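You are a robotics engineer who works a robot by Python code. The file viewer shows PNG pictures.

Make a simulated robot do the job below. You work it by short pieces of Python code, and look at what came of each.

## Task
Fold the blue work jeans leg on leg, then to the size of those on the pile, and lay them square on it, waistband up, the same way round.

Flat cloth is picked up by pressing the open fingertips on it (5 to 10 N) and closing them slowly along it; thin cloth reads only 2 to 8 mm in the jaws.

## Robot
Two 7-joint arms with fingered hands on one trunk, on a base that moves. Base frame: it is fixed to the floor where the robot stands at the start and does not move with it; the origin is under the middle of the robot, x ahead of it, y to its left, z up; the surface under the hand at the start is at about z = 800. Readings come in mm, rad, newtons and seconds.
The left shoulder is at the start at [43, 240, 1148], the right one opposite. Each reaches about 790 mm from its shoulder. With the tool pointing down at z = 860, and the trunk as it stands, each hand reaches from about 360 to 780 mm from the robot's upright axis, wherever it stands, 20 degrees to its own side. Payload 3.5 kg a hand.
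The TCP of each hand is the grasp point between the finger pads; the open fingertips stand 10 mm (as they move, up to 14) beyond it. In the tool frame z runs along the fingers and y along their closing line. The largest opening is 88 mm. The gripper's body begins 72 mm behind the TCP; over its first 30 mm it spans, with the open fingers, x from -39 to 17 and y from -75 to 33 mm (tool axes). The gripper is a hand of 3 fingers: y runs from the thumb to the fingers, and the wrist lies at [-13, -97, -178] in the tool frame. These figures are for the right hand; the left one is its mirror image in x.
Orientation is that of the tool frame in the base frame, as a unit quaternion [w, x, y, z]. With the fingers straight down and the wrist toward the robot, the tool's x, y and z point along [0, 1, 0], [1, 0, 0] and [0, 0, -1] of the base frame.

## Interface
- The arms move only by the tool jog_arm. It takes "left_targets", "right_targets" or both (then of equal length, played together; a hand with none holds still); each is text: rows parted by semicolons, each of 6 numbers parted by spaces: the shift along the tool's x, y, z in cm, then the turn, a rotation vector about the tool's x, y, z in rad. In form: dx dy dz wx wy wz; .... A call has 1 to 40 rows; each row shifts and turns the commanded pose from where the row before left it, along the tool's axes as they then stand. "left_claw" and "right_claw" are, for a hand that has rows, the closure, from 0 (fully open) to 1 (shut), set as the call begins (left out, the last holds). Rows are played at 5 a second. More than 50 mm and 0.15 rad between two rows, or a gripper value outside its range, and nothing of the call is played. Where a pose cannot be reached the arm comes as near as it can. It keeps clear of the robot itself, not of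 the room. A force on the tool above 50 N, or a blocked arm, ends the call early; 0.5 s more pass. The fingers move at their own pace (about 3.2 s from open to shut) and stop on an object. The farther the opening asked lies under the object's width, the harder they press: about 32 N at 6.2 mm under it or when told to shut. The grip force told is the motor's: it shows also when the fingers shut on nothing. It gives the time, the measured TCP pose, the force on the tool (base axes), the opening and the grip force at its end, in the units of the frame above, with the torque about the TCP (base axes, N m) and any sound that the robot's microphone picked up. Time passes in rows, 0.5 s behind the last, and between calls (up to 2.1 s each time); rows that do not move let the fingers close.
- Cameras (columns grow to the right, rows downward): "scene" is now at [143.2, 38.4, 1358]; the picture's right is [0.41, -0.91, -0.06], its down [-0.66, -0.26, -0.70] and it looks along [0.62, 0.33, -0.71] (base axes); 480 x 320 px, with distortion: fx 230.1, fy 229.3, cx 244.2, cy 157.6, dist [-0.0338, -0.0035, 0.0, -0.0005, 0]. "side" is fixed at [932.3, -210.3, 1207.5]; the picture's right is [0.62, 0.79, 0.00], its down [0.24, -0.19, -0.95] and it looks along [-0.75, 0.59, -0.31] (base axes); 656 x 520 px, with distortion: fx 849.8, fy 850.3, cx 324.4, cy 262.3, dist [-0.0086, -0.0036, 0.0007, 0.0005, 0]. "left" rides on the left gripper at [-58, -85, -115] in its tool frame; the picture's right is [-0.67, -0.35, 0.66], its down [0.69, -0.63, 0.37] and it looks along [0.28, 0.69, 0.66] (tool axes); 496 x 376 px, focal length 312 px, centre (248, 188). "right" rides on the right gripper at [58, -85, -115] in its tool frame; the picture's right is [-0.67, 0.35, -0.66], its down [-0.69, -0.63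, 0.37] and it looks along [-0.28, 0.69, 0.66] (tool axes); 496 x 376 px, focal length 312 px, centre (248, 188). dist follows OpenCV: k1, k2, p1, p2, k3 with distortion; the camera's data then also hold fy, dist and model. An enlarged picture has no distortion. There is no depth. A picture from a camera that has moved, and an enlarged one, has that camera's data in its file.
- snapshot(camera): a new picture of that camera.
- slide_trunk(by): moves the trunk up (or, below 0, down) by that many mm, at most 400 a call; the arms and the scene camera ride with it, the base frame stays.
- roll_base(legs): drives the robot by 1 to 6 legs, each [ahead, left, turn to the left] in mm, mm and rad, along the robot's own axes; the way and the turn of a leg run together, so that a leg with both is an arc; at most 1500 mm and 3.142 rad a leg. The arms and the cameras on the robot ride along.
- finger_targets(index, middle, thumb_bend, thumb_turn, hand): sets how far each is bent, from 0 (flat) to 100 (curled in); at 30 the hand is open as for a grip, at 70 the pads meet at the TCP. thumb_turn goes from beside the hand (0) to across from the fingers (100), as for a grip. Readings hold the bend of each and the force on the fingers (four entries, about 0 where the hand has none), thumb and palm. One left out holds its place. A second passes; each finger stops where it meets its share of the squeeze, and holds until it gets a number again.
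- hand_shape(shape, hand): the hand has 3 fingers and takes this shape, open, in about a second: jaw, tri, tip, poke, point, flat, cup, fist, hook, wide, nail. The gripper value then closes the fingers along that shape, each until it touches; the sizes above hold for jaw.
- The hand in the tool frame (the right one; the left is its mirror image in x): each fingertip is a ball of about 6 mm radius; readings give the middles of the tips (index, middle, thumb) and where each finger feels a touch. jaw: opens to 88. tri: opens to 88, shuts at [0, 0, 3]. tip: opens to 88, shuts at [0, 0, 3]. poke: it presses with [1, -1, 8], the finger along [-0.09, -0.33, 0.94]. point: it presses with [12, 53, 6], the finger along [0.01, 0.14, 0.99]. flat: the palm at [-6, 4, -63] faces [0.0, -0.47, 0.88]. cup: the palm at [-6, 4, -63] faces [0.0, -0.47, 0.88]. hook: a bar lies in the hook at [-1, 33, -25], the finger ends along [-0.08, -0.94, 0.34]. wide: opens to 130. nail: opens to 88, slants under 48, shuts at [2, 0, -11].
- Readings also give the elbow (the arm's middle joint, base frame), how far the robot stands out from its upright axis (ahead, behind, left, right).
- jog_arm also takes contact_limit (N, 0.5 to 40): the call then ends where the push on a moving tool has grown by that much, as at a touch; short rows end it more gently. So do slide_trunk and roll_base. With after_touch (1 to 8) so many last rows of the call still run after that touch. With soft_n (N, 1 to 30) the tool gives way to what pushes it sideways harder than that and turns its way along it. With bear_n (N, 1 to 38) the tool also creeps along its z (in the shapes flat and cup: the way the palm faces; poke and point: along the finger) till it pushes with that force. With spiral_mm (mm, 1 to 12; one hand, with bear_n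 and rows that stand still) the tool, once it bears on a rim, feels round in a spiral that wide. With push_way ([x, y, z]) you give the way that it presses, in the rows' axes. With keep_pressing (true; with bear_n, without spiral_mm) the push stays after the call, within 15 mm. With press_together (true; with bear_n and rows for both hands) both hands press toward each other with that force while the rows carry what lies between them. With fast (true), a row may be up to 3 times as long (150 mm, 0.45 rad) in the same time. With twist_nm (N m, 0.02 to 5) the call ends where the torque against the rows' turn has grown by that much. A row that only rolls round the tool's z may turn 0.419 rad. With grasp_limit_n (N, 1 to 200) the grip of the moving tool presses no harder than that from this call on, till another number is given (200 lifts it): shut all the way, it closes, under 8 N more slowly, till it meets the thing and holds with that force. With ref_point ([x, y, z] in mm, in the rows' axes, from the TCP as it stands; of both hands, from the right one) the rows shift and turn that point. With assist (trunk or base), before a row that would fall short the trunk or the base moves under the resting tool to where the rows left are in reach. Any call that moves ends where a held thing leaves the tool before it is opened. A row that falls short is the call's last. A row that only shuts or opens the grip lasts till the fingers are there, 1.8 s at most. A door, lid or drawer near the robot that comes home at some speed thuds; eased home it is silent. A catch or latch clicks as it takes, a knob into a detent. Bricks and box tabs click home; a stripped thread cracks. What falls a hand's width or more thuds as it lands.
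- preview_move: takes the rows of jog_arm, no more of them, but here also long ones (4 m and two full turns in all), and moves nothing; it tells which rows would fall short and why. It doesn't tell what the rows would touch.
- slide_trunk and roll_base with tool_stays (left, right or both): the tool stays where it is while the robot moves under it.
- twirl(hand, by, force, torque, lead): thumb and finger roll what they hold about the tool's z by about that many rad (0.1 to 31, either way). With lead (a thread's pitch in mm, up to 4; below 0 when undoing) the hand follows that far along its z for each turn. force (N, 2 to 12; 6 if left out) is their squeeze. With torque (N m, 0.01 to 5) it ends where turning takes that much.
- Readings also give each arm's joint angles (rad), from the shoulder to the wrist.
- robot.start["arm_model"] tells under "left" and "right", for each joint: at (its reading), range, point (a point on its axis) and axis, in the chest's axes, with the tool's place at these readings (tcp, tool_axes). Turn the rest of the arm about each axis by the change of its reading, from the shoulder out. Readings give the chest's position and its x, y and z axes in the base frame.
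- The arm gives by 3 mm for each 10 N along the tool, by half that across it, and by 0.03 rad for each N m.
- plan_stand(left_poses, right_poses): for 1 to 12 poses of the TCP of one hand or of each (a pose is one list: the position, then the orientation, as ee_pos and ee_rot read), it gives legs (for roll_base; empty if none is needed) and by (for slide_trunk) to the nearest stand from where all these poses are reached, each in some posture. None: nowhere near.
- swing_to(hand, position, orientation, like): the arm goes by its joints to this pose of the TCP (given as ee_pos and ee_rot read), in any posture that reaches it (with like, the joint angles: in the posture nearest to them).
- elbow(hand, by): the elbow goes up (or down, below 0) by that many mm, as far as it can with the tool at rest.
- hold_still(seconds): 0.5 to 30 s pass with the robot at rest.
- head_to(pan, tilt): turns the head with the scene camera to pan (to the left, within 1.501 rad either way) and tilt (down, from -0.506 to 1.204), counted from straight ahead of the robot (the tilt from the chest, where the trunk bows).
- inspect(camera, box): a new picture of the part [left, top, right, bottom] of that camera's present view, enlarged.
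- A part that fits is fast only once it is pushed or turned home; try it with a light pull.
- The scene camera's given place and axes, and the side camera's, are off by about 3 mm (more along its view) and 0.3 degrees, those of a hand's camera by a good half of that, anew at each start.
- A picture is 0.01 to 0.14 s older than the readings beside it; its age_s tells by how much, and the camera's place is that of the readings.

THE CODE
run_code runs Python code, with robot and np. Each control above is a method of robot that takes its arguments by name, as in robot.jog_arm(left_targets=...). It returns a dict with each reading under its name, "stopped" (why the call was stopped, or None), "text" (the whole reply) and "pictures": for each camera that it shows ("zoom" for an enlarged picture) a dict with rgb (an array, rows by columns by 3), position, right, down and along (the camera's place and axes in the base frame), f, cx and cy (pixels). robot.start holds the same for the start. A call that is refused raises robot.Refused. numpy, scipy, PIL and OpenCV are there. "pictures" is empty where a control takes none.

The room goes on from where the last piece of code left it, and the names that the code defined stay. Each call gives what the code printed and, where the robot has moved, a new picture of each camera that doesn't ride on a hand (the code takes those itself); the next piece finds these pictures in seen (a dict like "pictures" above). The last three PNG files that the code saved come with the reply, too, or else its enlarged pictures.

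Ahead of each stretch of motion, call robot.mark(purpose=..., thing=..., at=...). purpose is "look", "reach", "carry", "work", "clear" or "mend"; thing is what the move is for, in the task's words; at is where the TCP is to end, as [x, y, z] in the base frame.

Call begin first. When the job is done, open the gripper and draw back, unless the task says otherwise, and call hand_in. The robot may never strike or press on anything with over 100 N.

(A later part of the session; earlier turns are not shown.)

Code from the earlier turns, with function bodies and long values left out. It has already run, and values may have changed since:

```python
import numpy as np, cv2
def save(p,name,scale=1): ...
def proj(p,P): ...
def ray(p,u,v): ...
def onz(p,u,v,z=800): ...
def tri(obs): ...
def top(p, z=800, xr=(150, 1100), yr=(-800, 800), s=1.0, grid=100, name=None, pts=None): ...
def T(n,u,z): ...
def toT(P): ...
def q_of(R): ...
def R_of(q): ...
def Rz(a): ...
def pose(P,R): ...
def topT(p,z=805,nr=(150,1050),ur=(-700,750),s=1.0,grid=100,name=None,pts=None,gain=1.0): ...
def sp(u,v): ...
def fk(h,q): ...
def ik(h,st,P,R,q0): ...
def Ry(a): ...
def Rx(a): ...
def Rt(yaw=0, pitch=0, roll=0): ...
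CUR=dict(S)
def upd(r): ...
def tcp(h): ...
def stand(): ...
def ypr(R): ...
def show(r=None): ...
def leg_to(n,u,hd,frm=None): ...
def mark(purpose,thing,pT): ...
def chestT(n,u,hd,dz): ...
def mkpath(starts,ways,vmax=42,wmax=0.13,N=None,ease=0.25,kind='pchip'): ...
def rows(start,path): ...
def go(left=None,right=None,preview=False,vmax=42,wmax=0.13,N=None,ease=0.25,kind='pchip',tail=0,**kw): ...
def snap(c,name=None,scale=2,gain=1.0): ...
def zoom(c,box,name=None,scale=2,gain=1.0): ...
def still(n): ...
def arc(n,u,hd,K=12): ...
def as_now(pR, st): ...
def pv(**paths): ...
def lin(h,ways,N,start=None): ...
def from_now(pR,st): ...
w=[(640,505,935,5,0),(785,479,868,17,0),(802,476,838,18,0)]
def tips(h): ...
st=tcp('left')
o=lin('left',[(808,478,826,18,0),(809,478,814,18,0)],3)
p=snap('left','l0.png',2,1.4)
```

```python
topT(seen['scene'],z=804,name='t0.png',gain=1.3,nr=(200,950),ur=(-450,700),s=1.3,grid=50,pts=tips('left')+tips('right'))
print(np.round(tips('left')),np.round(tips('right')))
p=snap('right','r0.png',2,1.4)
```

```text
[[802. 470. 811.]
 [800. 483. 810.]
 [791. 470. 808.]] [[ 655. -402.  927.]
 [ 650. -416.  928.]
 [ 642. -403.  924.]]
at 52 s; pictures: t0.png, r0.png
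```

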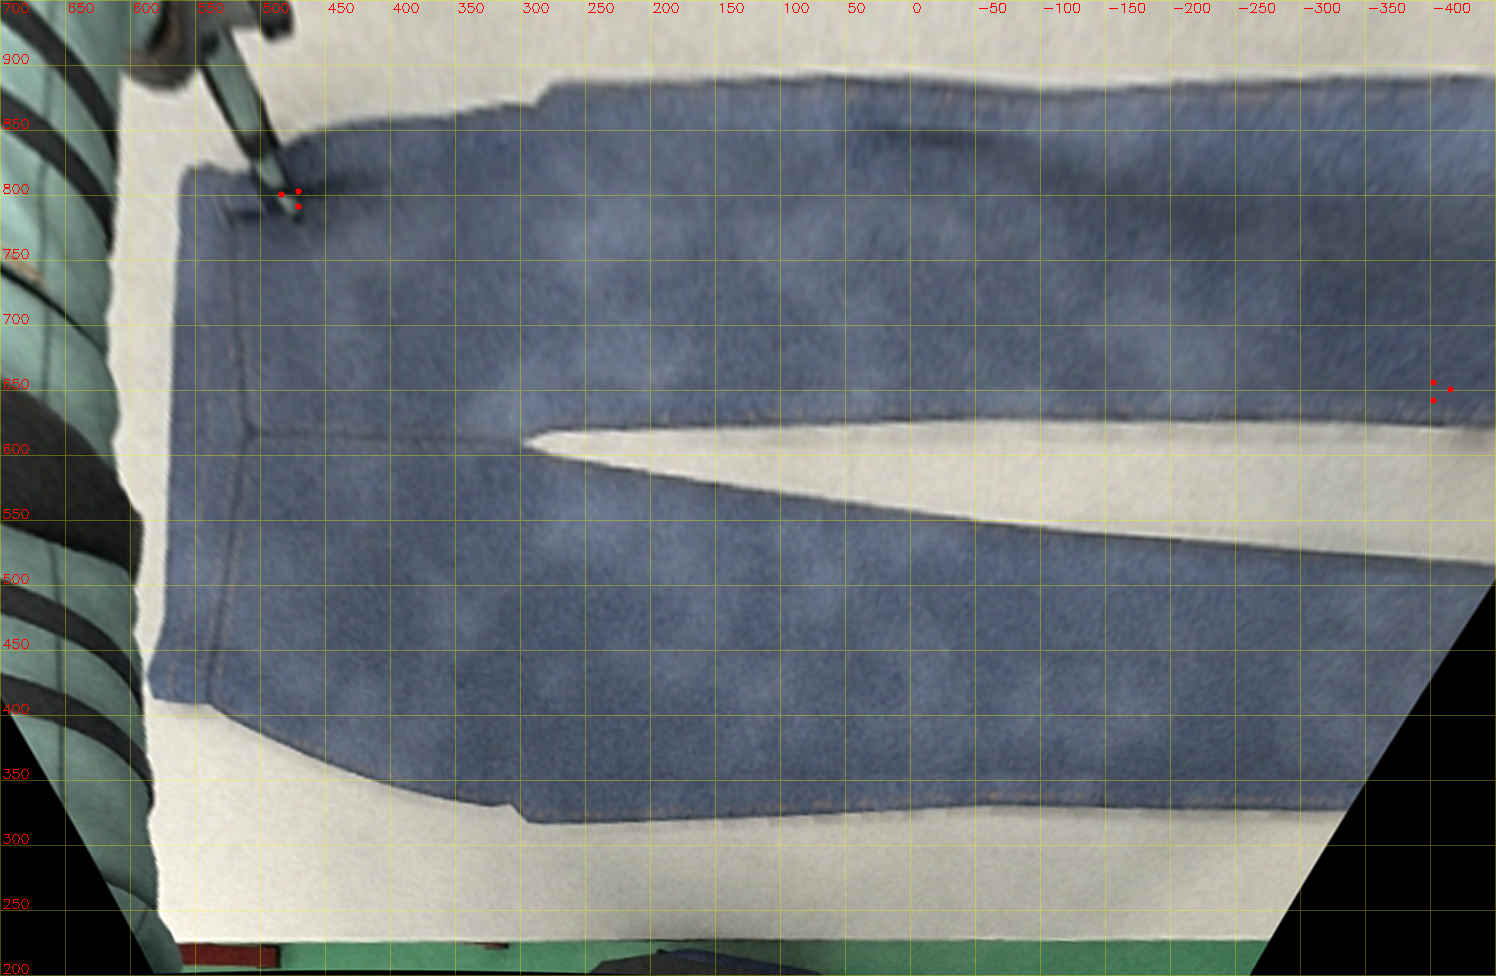

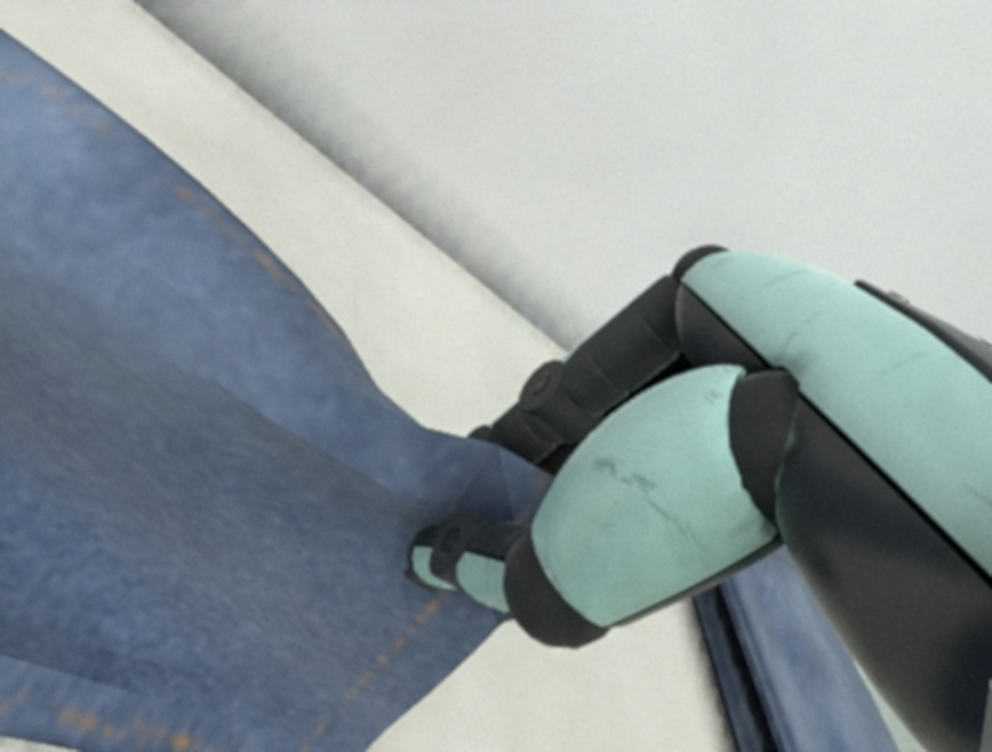

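```python
def pin(n,u,z,yaw,pit,off=(0,-12,2),roll=0):
    p=np.array([n,u,z],float)-Rt(yaw,pit,roll)@np.array(off,float); return (p[0],p[1],p[2],yaw,pit,roll)
L=[pin(785,473,845,17,2),pin(745,474,910,14,10),pin(665,477,965,9,20),pin(600,479,968,6,25)]
Rr=[pin(652,-410,940,-18,16),pin(650,-420,968,-17,19),pin(615,-428,997,-15,23),pin(560,-432,988,-13,26)]
L2=[pin(520,481,930,4,28),pin(455,482,868,4,30),pin(436,482,832,4,30)]
R2=[pin(480,-434,930,-11,28),pin(410,-434,868,-10,30),pin(385,-434,832,-10,30)]
go(left=L+L2,right=Rr+R2,preview=True)
mark('work','far leg of the blue work jeans',L[-1][:3])
go(left=L,right=Rr,vmax=24,wmax=0.07)
save(snap('scene'),'s1.png',2.5)
```

```text
rows 15
left hand would fall short: row 12, 13 (row 12: joint 1, 4 at its end (1 is at the shoulder); short by 7.0 mm and 0.0 rad; another posture of the arm reaches the last pose; with assist the robot looks for a place from which the rows are in reach)
left fingertips at the last pose, as now bent (base frame): [[217.0, 611.0, 833.0], [212.0, 624.0, 833.0], [207.0, 610.0, 825.0]]
right fingertips at the last pose, as now bent (base frame): [[528.0, -245.0, 837.0], [530.0, -257.0, 837.0], [518.0, -251.0, 829.0]]
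rows 15
stopped: None  t 54.9
   ["left joints allow a turn about the tool's z of: [5.061, -1.047]", "right joints allow a turn about the tool's z of: [2.618, 0.0]"]
stand 9 157 -10.6 chest z 1073.9
left [609.1 479.8 969.3] ypr [ 5.8 25.1  0.1] F [ 0.2 -2.4 -1.3] w 0.0 gf 31.9 ff [0.0, 0.0, 0.0, 0.0, 0.0, 0.0] elb [ 232.  658. 1017.] q [ 0.21  1.4   0.23  2.17  1.05 -1.38  1.38]
right [ 569.8 -432.4  996.2] ypr [-13.4  25.9   0.3] F [ 2.2  0.8 -2.9] w 0.0 gf 32.4 ff [0.0, 0.0, 0.0, 0.1, 0.0, 0.1] elb [ 116. -389. 1129.] q [ 1.32  1.66 -1.1   1.54 -2.06  0.56 -2.67]
at 55 s; pictures: scene, side, s1.png
```

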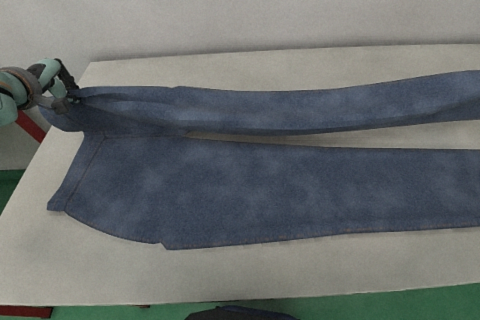

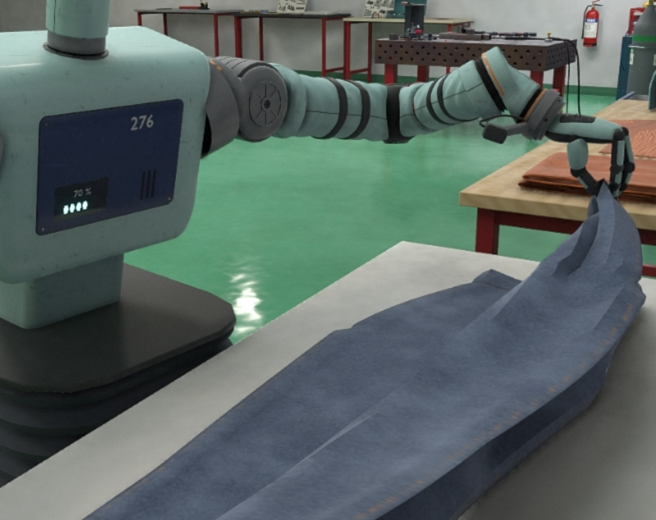

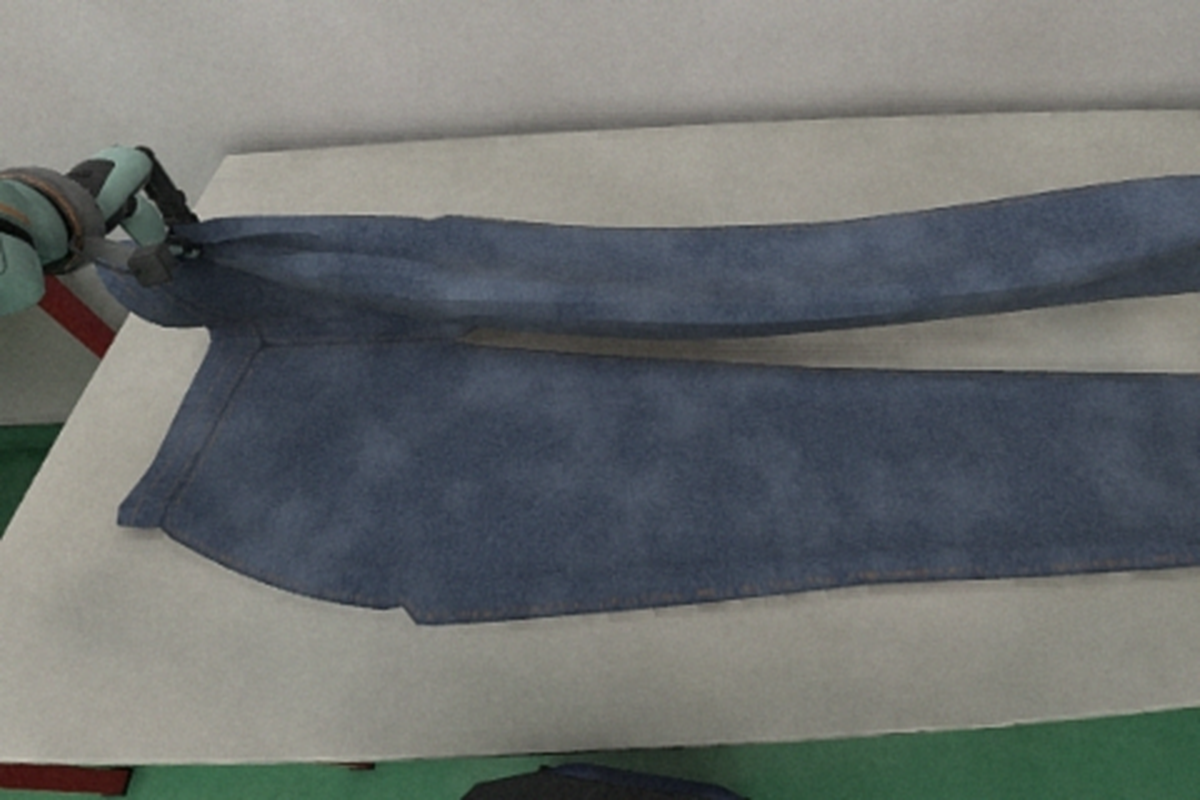

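```python
snap('left','l0.png',2,1.4); snap('right','r0.png',2,1.4); snap('side','sd.png',1.6,1.2)
L2=[pin(560,484,958,-4,27),pin(515,486,930,-12,28),pin(455,486,868,-18,30),pin(436,484,832,-18,30)]
R2=[pin(520,-452,965,-13,28),pin(475,-452,928,-12,30),pin(410,-448,868,-10,30),pin(385,-440,832,-10,30)]
go(left=L2,right=R2,preview=True)
```

```text
rows 7
every row is in reach
left fingertips at the last pose, as now bent (base frame): [[217.0, 612.0, 839.0], [216.0, 625.0, 839.0], [207.0, 614.0, 831.0]]
right fingertips at the last pose, as now bent (base frame): [[531.0, -252.0, 836.0], [534.0, -266.0, 836.0], [521.0, -259.0, 828.0]]
at 57 s; pictures: scene, side, l0.png, r0.png, sd.png
```

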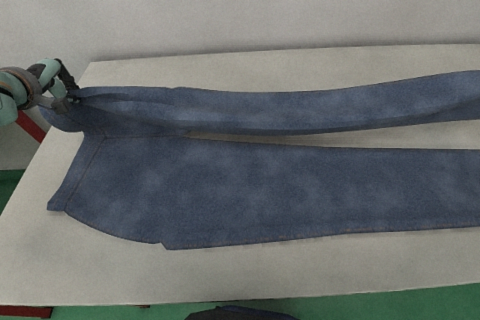

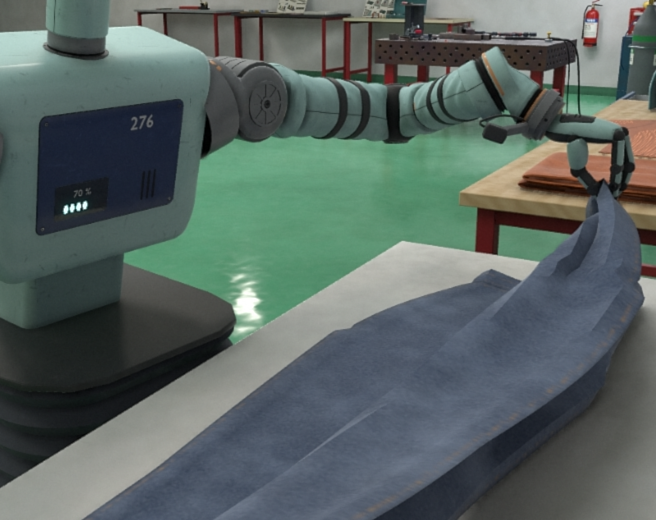

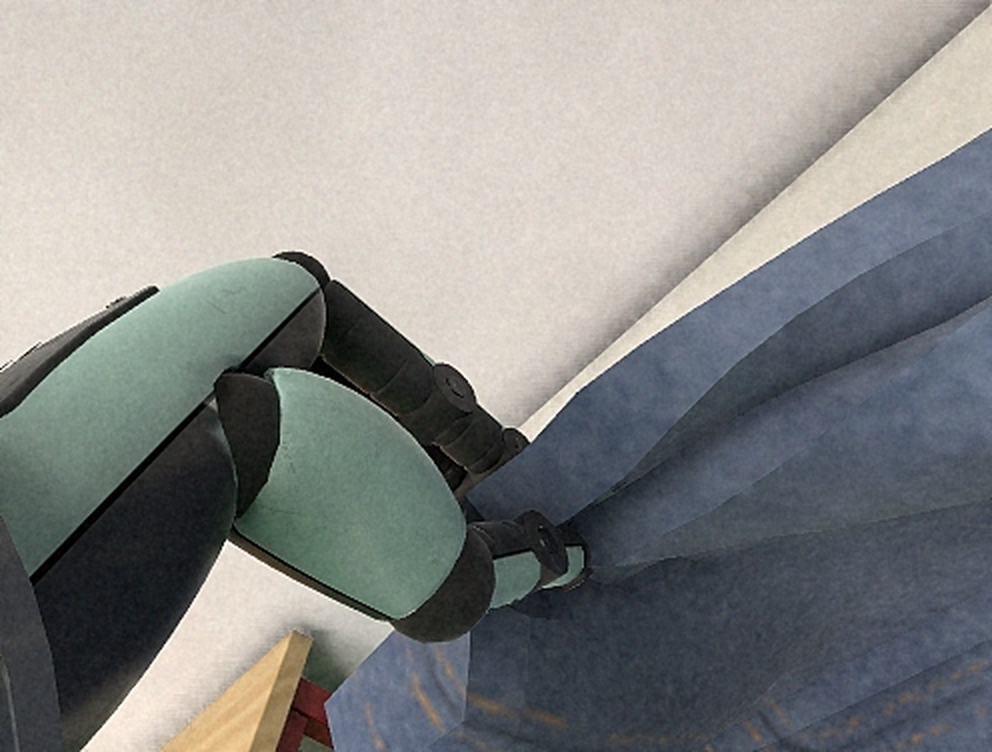

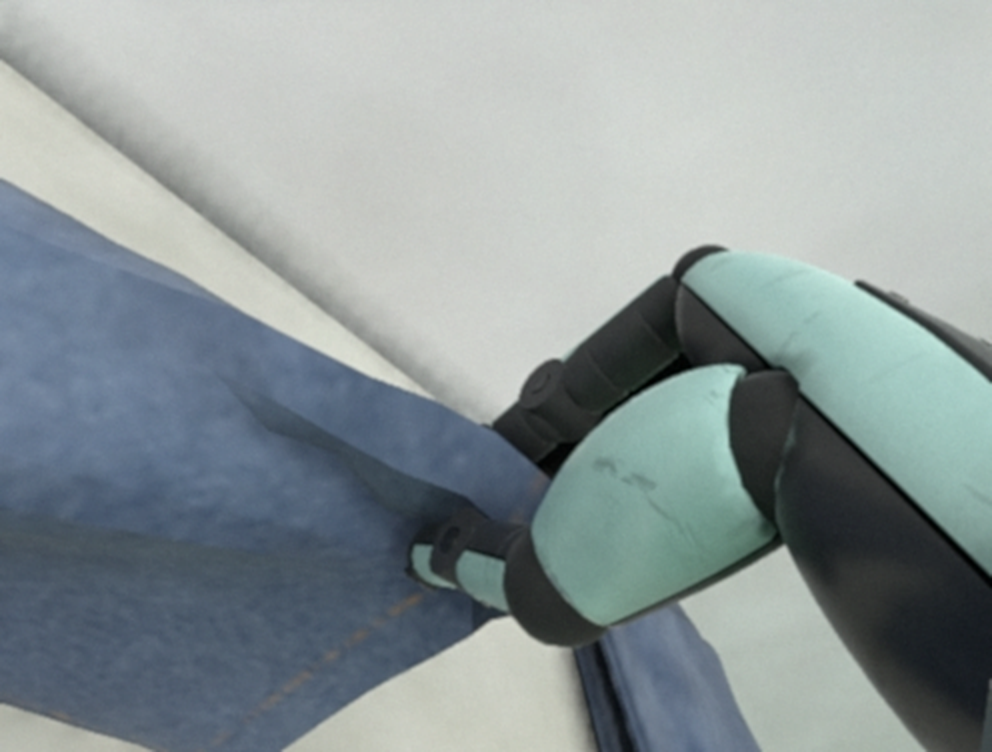

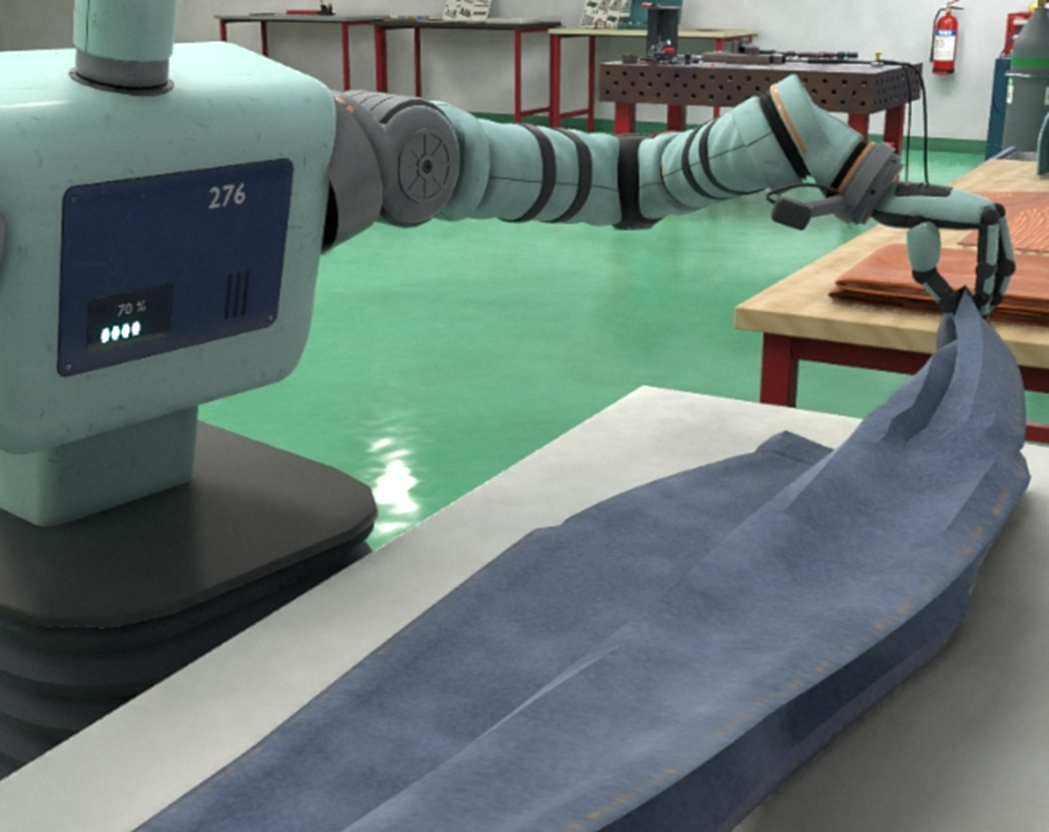

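```python
L2=[pin(580,484,967,0,30),pin(555,487,958,-6,34)]
R2=[pin(548,-448,985,-13,30),pin(520,-455,975,-13,34)]
r=go(left=L2,right=R2,preview=True)
if 'every row' in r['text']:
    mark('work','far leg of the blue work jeans',L2[-1][:3])
    go(left=L2,right=R2,vmax=14,wmax=0.06,tail=2)
    snap('scene','s1.png',2.5); snap('side','sd.png',1.6,1.2)
```

```text
rows 2
every row is in reach
left fingertips at the last pose, as now bent (base frame): [[326.0, 662.0, 965.0], [322.0, 674.0, 965.0], [317.0, 662.0, 957.0]]
right fingertips at the last pose, as now bent (base frame): [[660.0, -213.0, 979.0], [663.0, -227.0, 979.0], [651.0, -219.0, 971.0]]
rows 6
stopped: None  t 58.5
   ["left joints allow a turn about the tool's z of: [0.524, -1.222]", "right joints allow a turn about the tool's z of: [3.665, 0.0]"]
stand 9 157 -10.6 chest z 1073.9
left [563.9 485.2 967. ] ypr [-5.9 33.8  0.2] F [ 1.1 -7.1 -2.3] w 0.0 gf 32.0 ff [0.1, 0.0, 0.0, 0.0, 0.0, 0.0] elb [154. 660. 964.] q [-0.13  1.17  0.56  2.3   0.98 -1.04  0.97]
right [ 529.8 -455.1  982.9] ypr [-12.7  33.9  -0.1] F [ 1.5  9.1 -0.7] w 0.0 gf 31.4 ff [0.1, 0.1, 0.1, 0.1, 0.0, 0.0] elb [  69. -392. 1136.] q [ 1.    1.8  -0.95  1.66 -2.46  0.26 -2.1 ]
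at 60 s; pictures: scene, side, s1.png, sd.png
```

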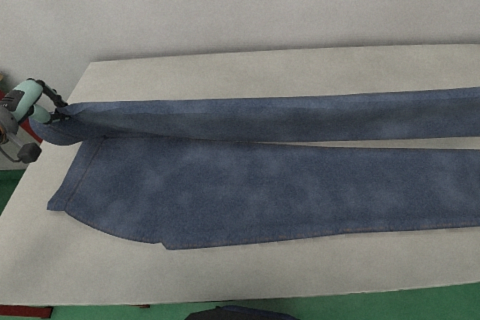

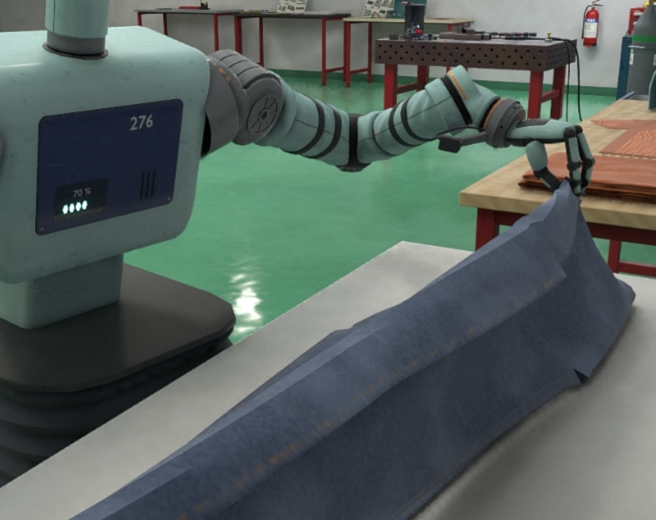

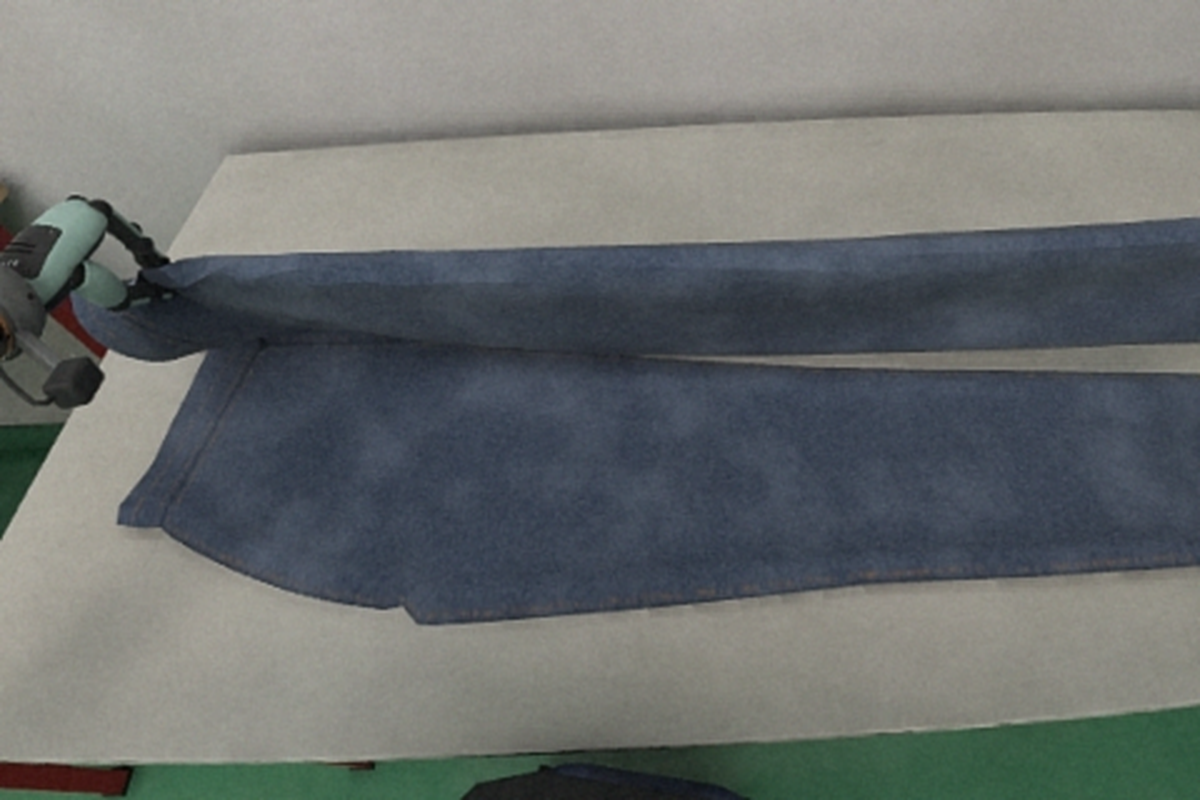

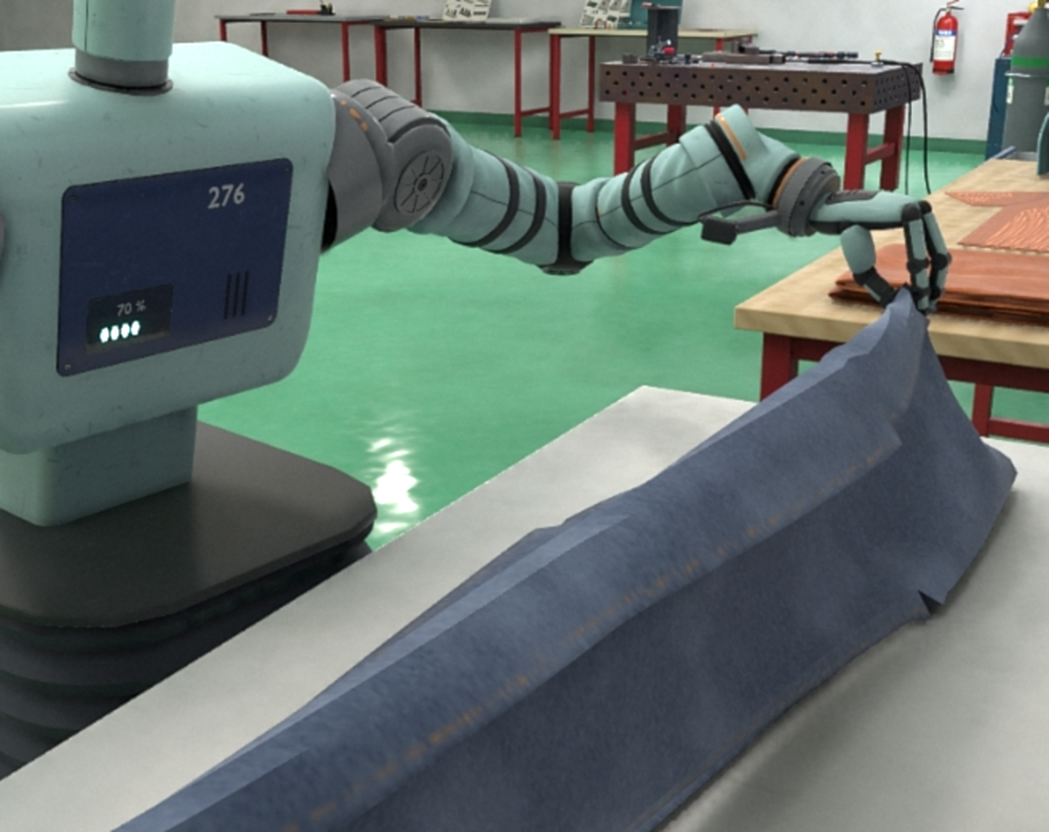

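```python
L2=[pin(530,487,946,-9,34),pin(495,487,922,-13,34),pin(455,486,872,-17,33),pin(434,484,830,-18,32)]
R2=[pin(510,-452,938,-12,34),pin(468,-451,903,-11,34),pin(415,-447,858,-10,33),pin(380,-438,828,-9,32)]
r=go(left=L2,right=R2,preview=True,vmax=18,wmax=0.06)
if 'every row' in r['text']:
    mark('work','far leg of the blue work jeans',L2[-1][:3])
    go(left=L2,right=R2,vmax=18,wmax=0.06,tail=2)
    p=snap('scene','s1.png',2.5); snap('side','sd.png',1.6,1.2); snap('right','r0.png',2,1.4)
```

```text
rows 14
every row is in reach
left fingertips at the last pose, as now bent (base frame): [[216.0, 613.0, 836.0], [214.0, 625.0, 836.0], [207.0, 614.0, 828.0]]
right fingertips at the last pose, as now bent (base frame): [[525.0, -254.0, 832.0], [527.0, -268.0, 831.0], [515.0, -259.0, 824.0]]
rows 14
stopped: None  t 63.9
   ["left joints allow a turn about the tool's z of: [0.349, -0.349]", "right joints allow a turn about the tool's z of: [0.349, -1.047]"]
stand 9 157 -10.6 chest z 1073.6
left [443.3 482.8 838.7] ypr [-17.8  32.5  -0.1] F [ 1.  -0.3  0.3] w 0.0 gf 32.1 ff [0.0, 0.1, 0.0, 0.0, 0.1, 0.0] elb [  1. 628. 950.] q [-0.64  0.85  0.51  2.39  1.   -0.43  0.24]
right [ 388.2 -443.1  835.2] ypr [-8.8 32.4 -0.5] F [ 2.4 -0.2  0.1] w 0.0 gf 32.0 ff [0.0, 0.1, 0.0, 0.1, 0.0, 0.0] elb [ -60. -378. 1020.] q [-0.39  1.35  0.28  1.86 -2.61  0.13 -2.38]
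at 64 s; pictures: scene, side, s1.png, sd.png, r0.png
```

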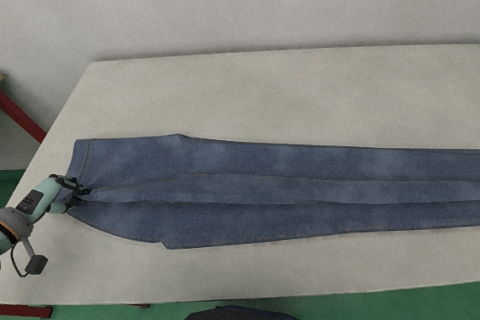

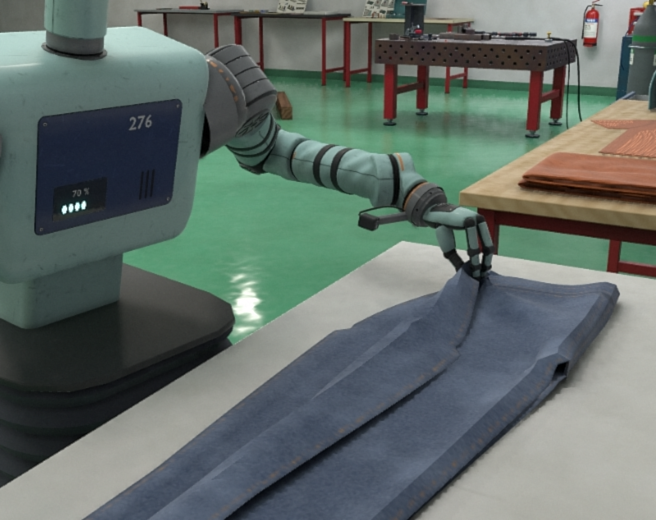

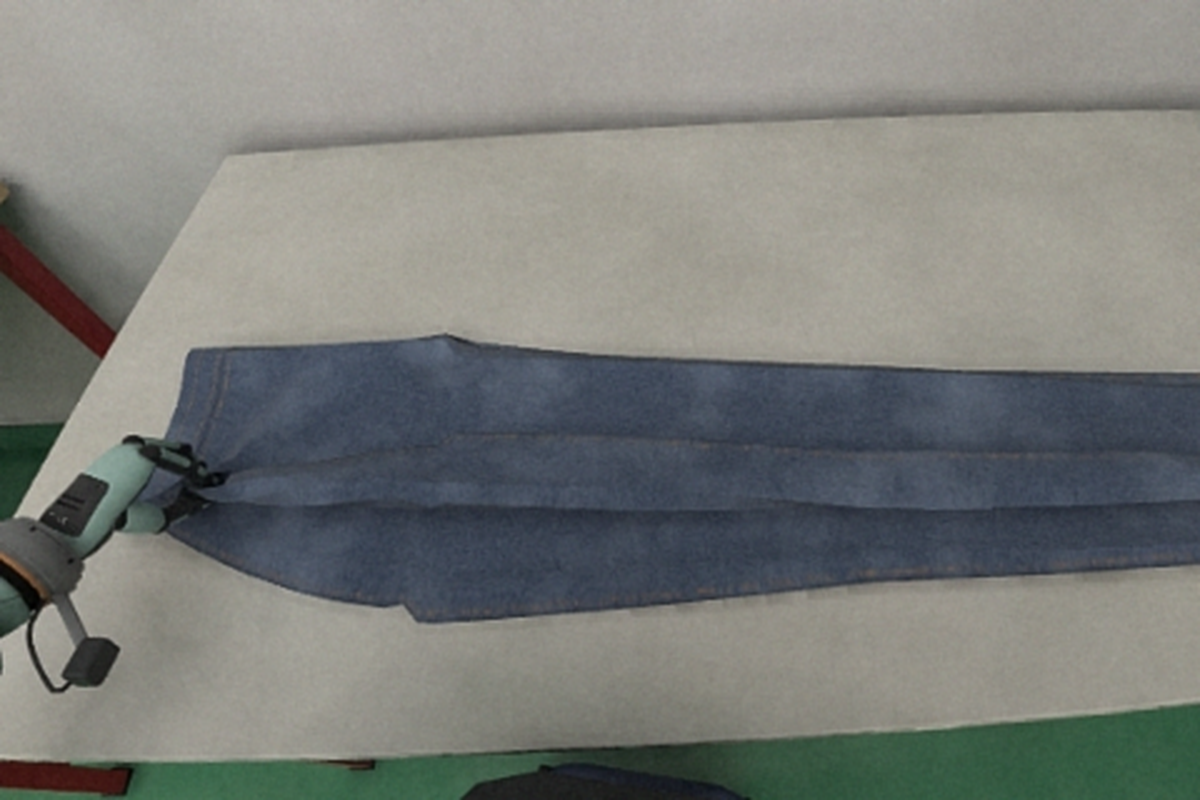

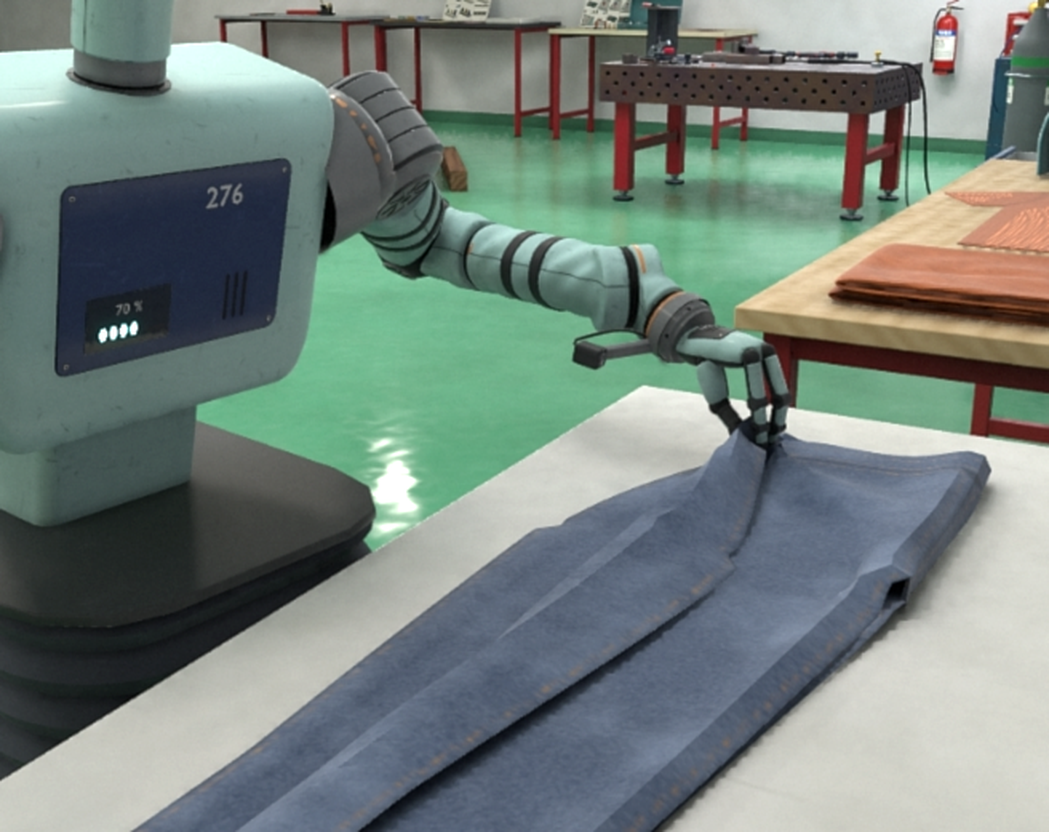

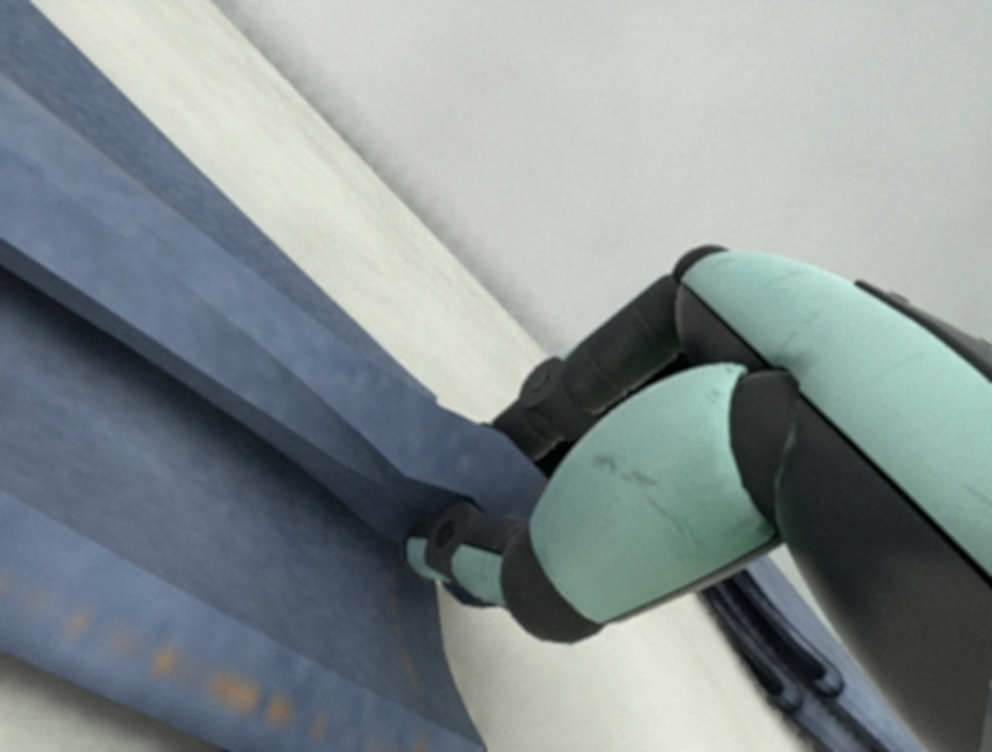

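```python
p=snap('right'); topT(p,z=804,nr=(280,560),ur=(-560,-250),s=3,grid=50,name='t1.png',gain=1.4,pts=tips('right'))
p=snap('left','l0.png',2,1.4)
topT(seen['scene'],z=810,name='t0.png',gain=1.4,nr=(200,750),ur=(-450,700),s=1.3,grid=50,pts=tips('left')+tips('right'))
```

```text
at 64 s; pictures: t1.png, l0.png, t0.png
```

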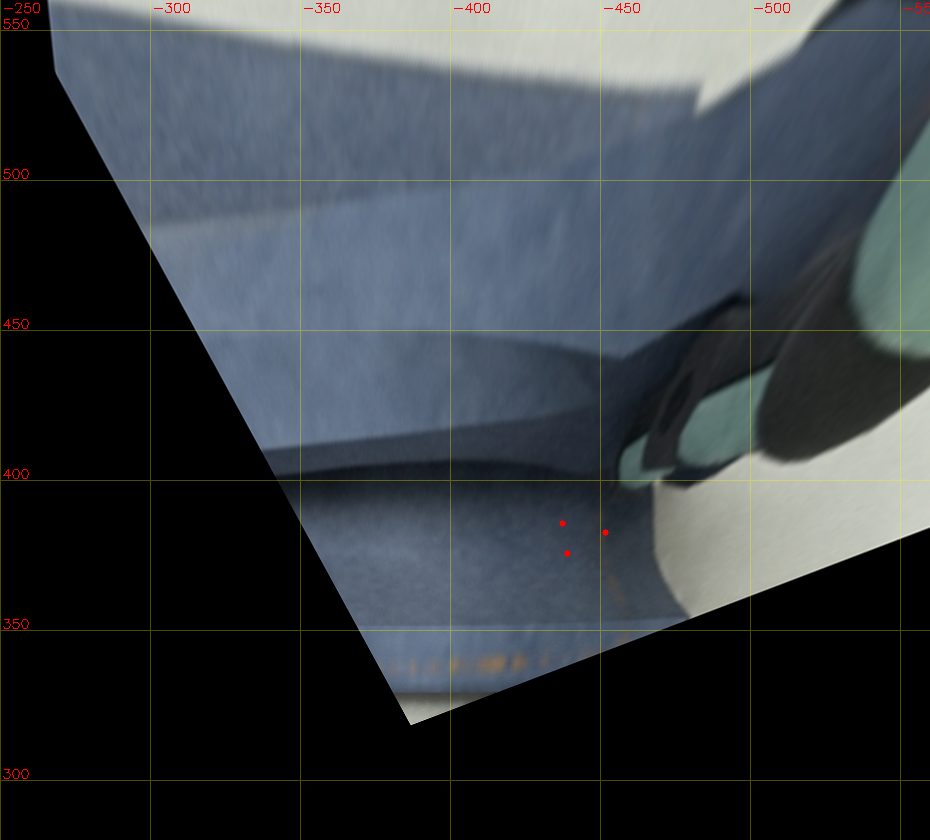

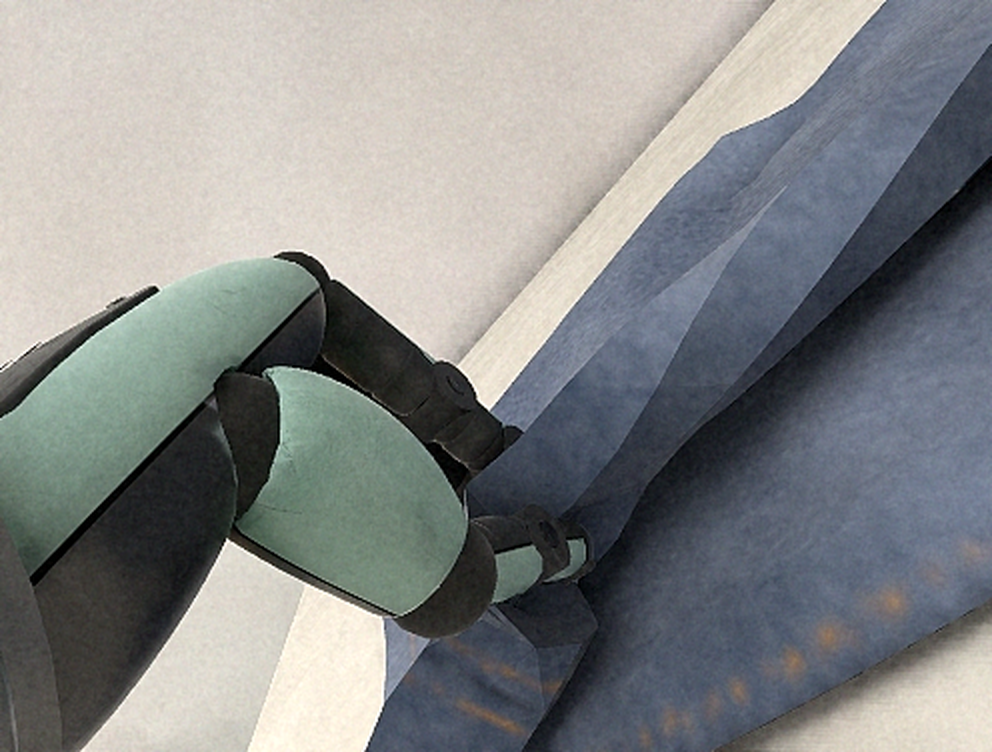

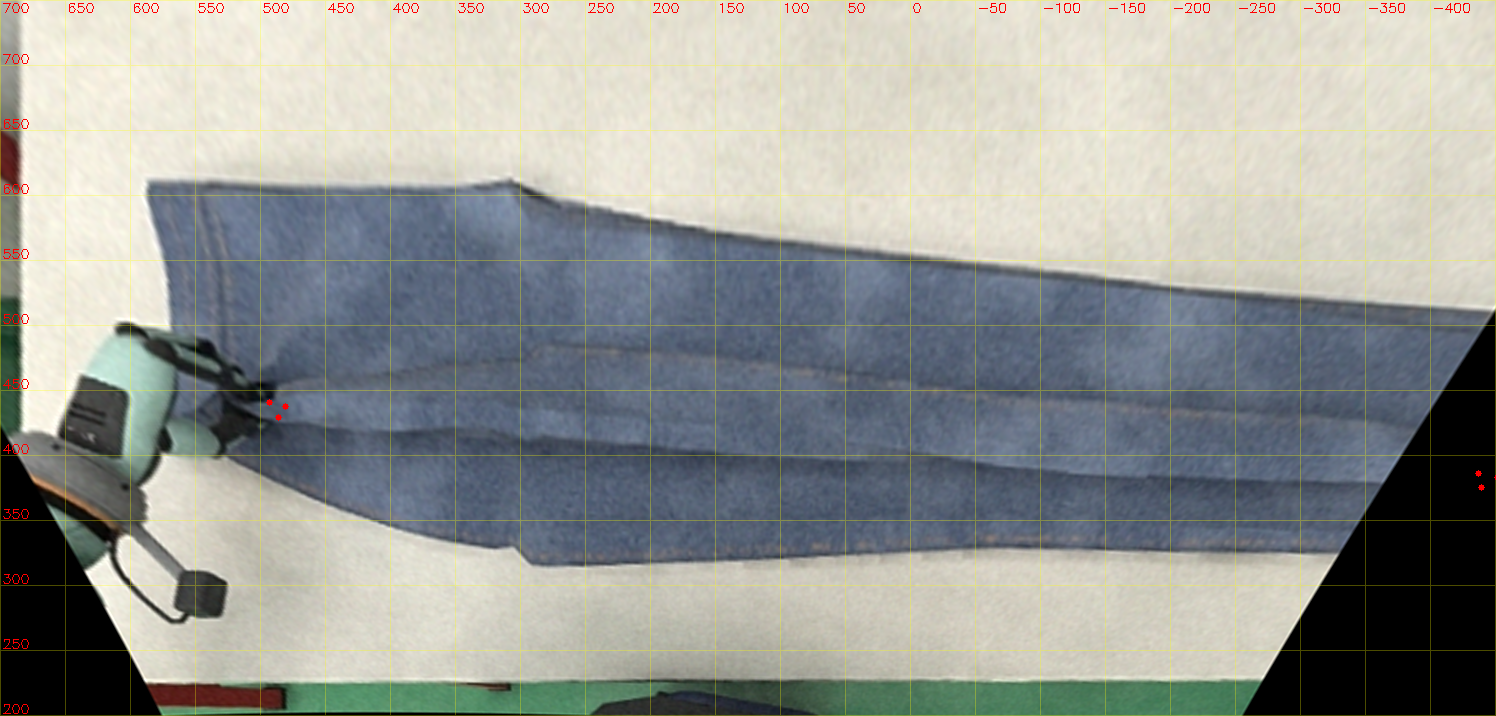

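```python
mark('clear','far leg of the blue work jeans',(440,484,845))
pl,_=tcp('left'); pr,_=tcp('right')
go(left=[(pl[0]-8,pl[1]+2,pl[2]+6,-18,32)],right=[(pr[0]-10,pr[1],pr[2]+6,-9,32)],N=8,ease=0,left_claw=0.4,right_claw=0.4)
p=snap('scene','s1.png',2.5); snap('left','l0.png',2,1.4); snap('right','r0.png',2,1.4)
```

```text
rows 8
stopped: None  t 66.6
   ["left joints allow a turn about the tool's z of: [0.349, -0.175]", "right joints allow a turn about the tool's z of: [0.524, -1.222]"]
stand 9 157 -10.6 chest z 1073.6
left [433.7 485.7 845.4] ypr [-18.6  31.8   0.4] F [-0.2  0.7  0.5] w 53.6 gf 0.1 ff [0.1, 0.0, 0.1, 0.1, 0.1, 0.1] elb [ -6. 632. 967.] q [-0.7   0.87  0.55  2.41  1.03 -0.41  0.23]
right [ 378.1 -442.8  841.3] ypr [-9.1 32.   0.1] F [ 1.6 -1.1 -2.3] w 54.7 gf 0.0 ff [0.1, 0.1, 0.0, 0.0, 0.0, 0.0] elb [ -68. -377. 1031.] q [-0.47  1.37  0.34  1.88 -2.59  0.12 -2.36]
at 67 s; pictures: scene, side, s1.png, l0.png, r0.png
```

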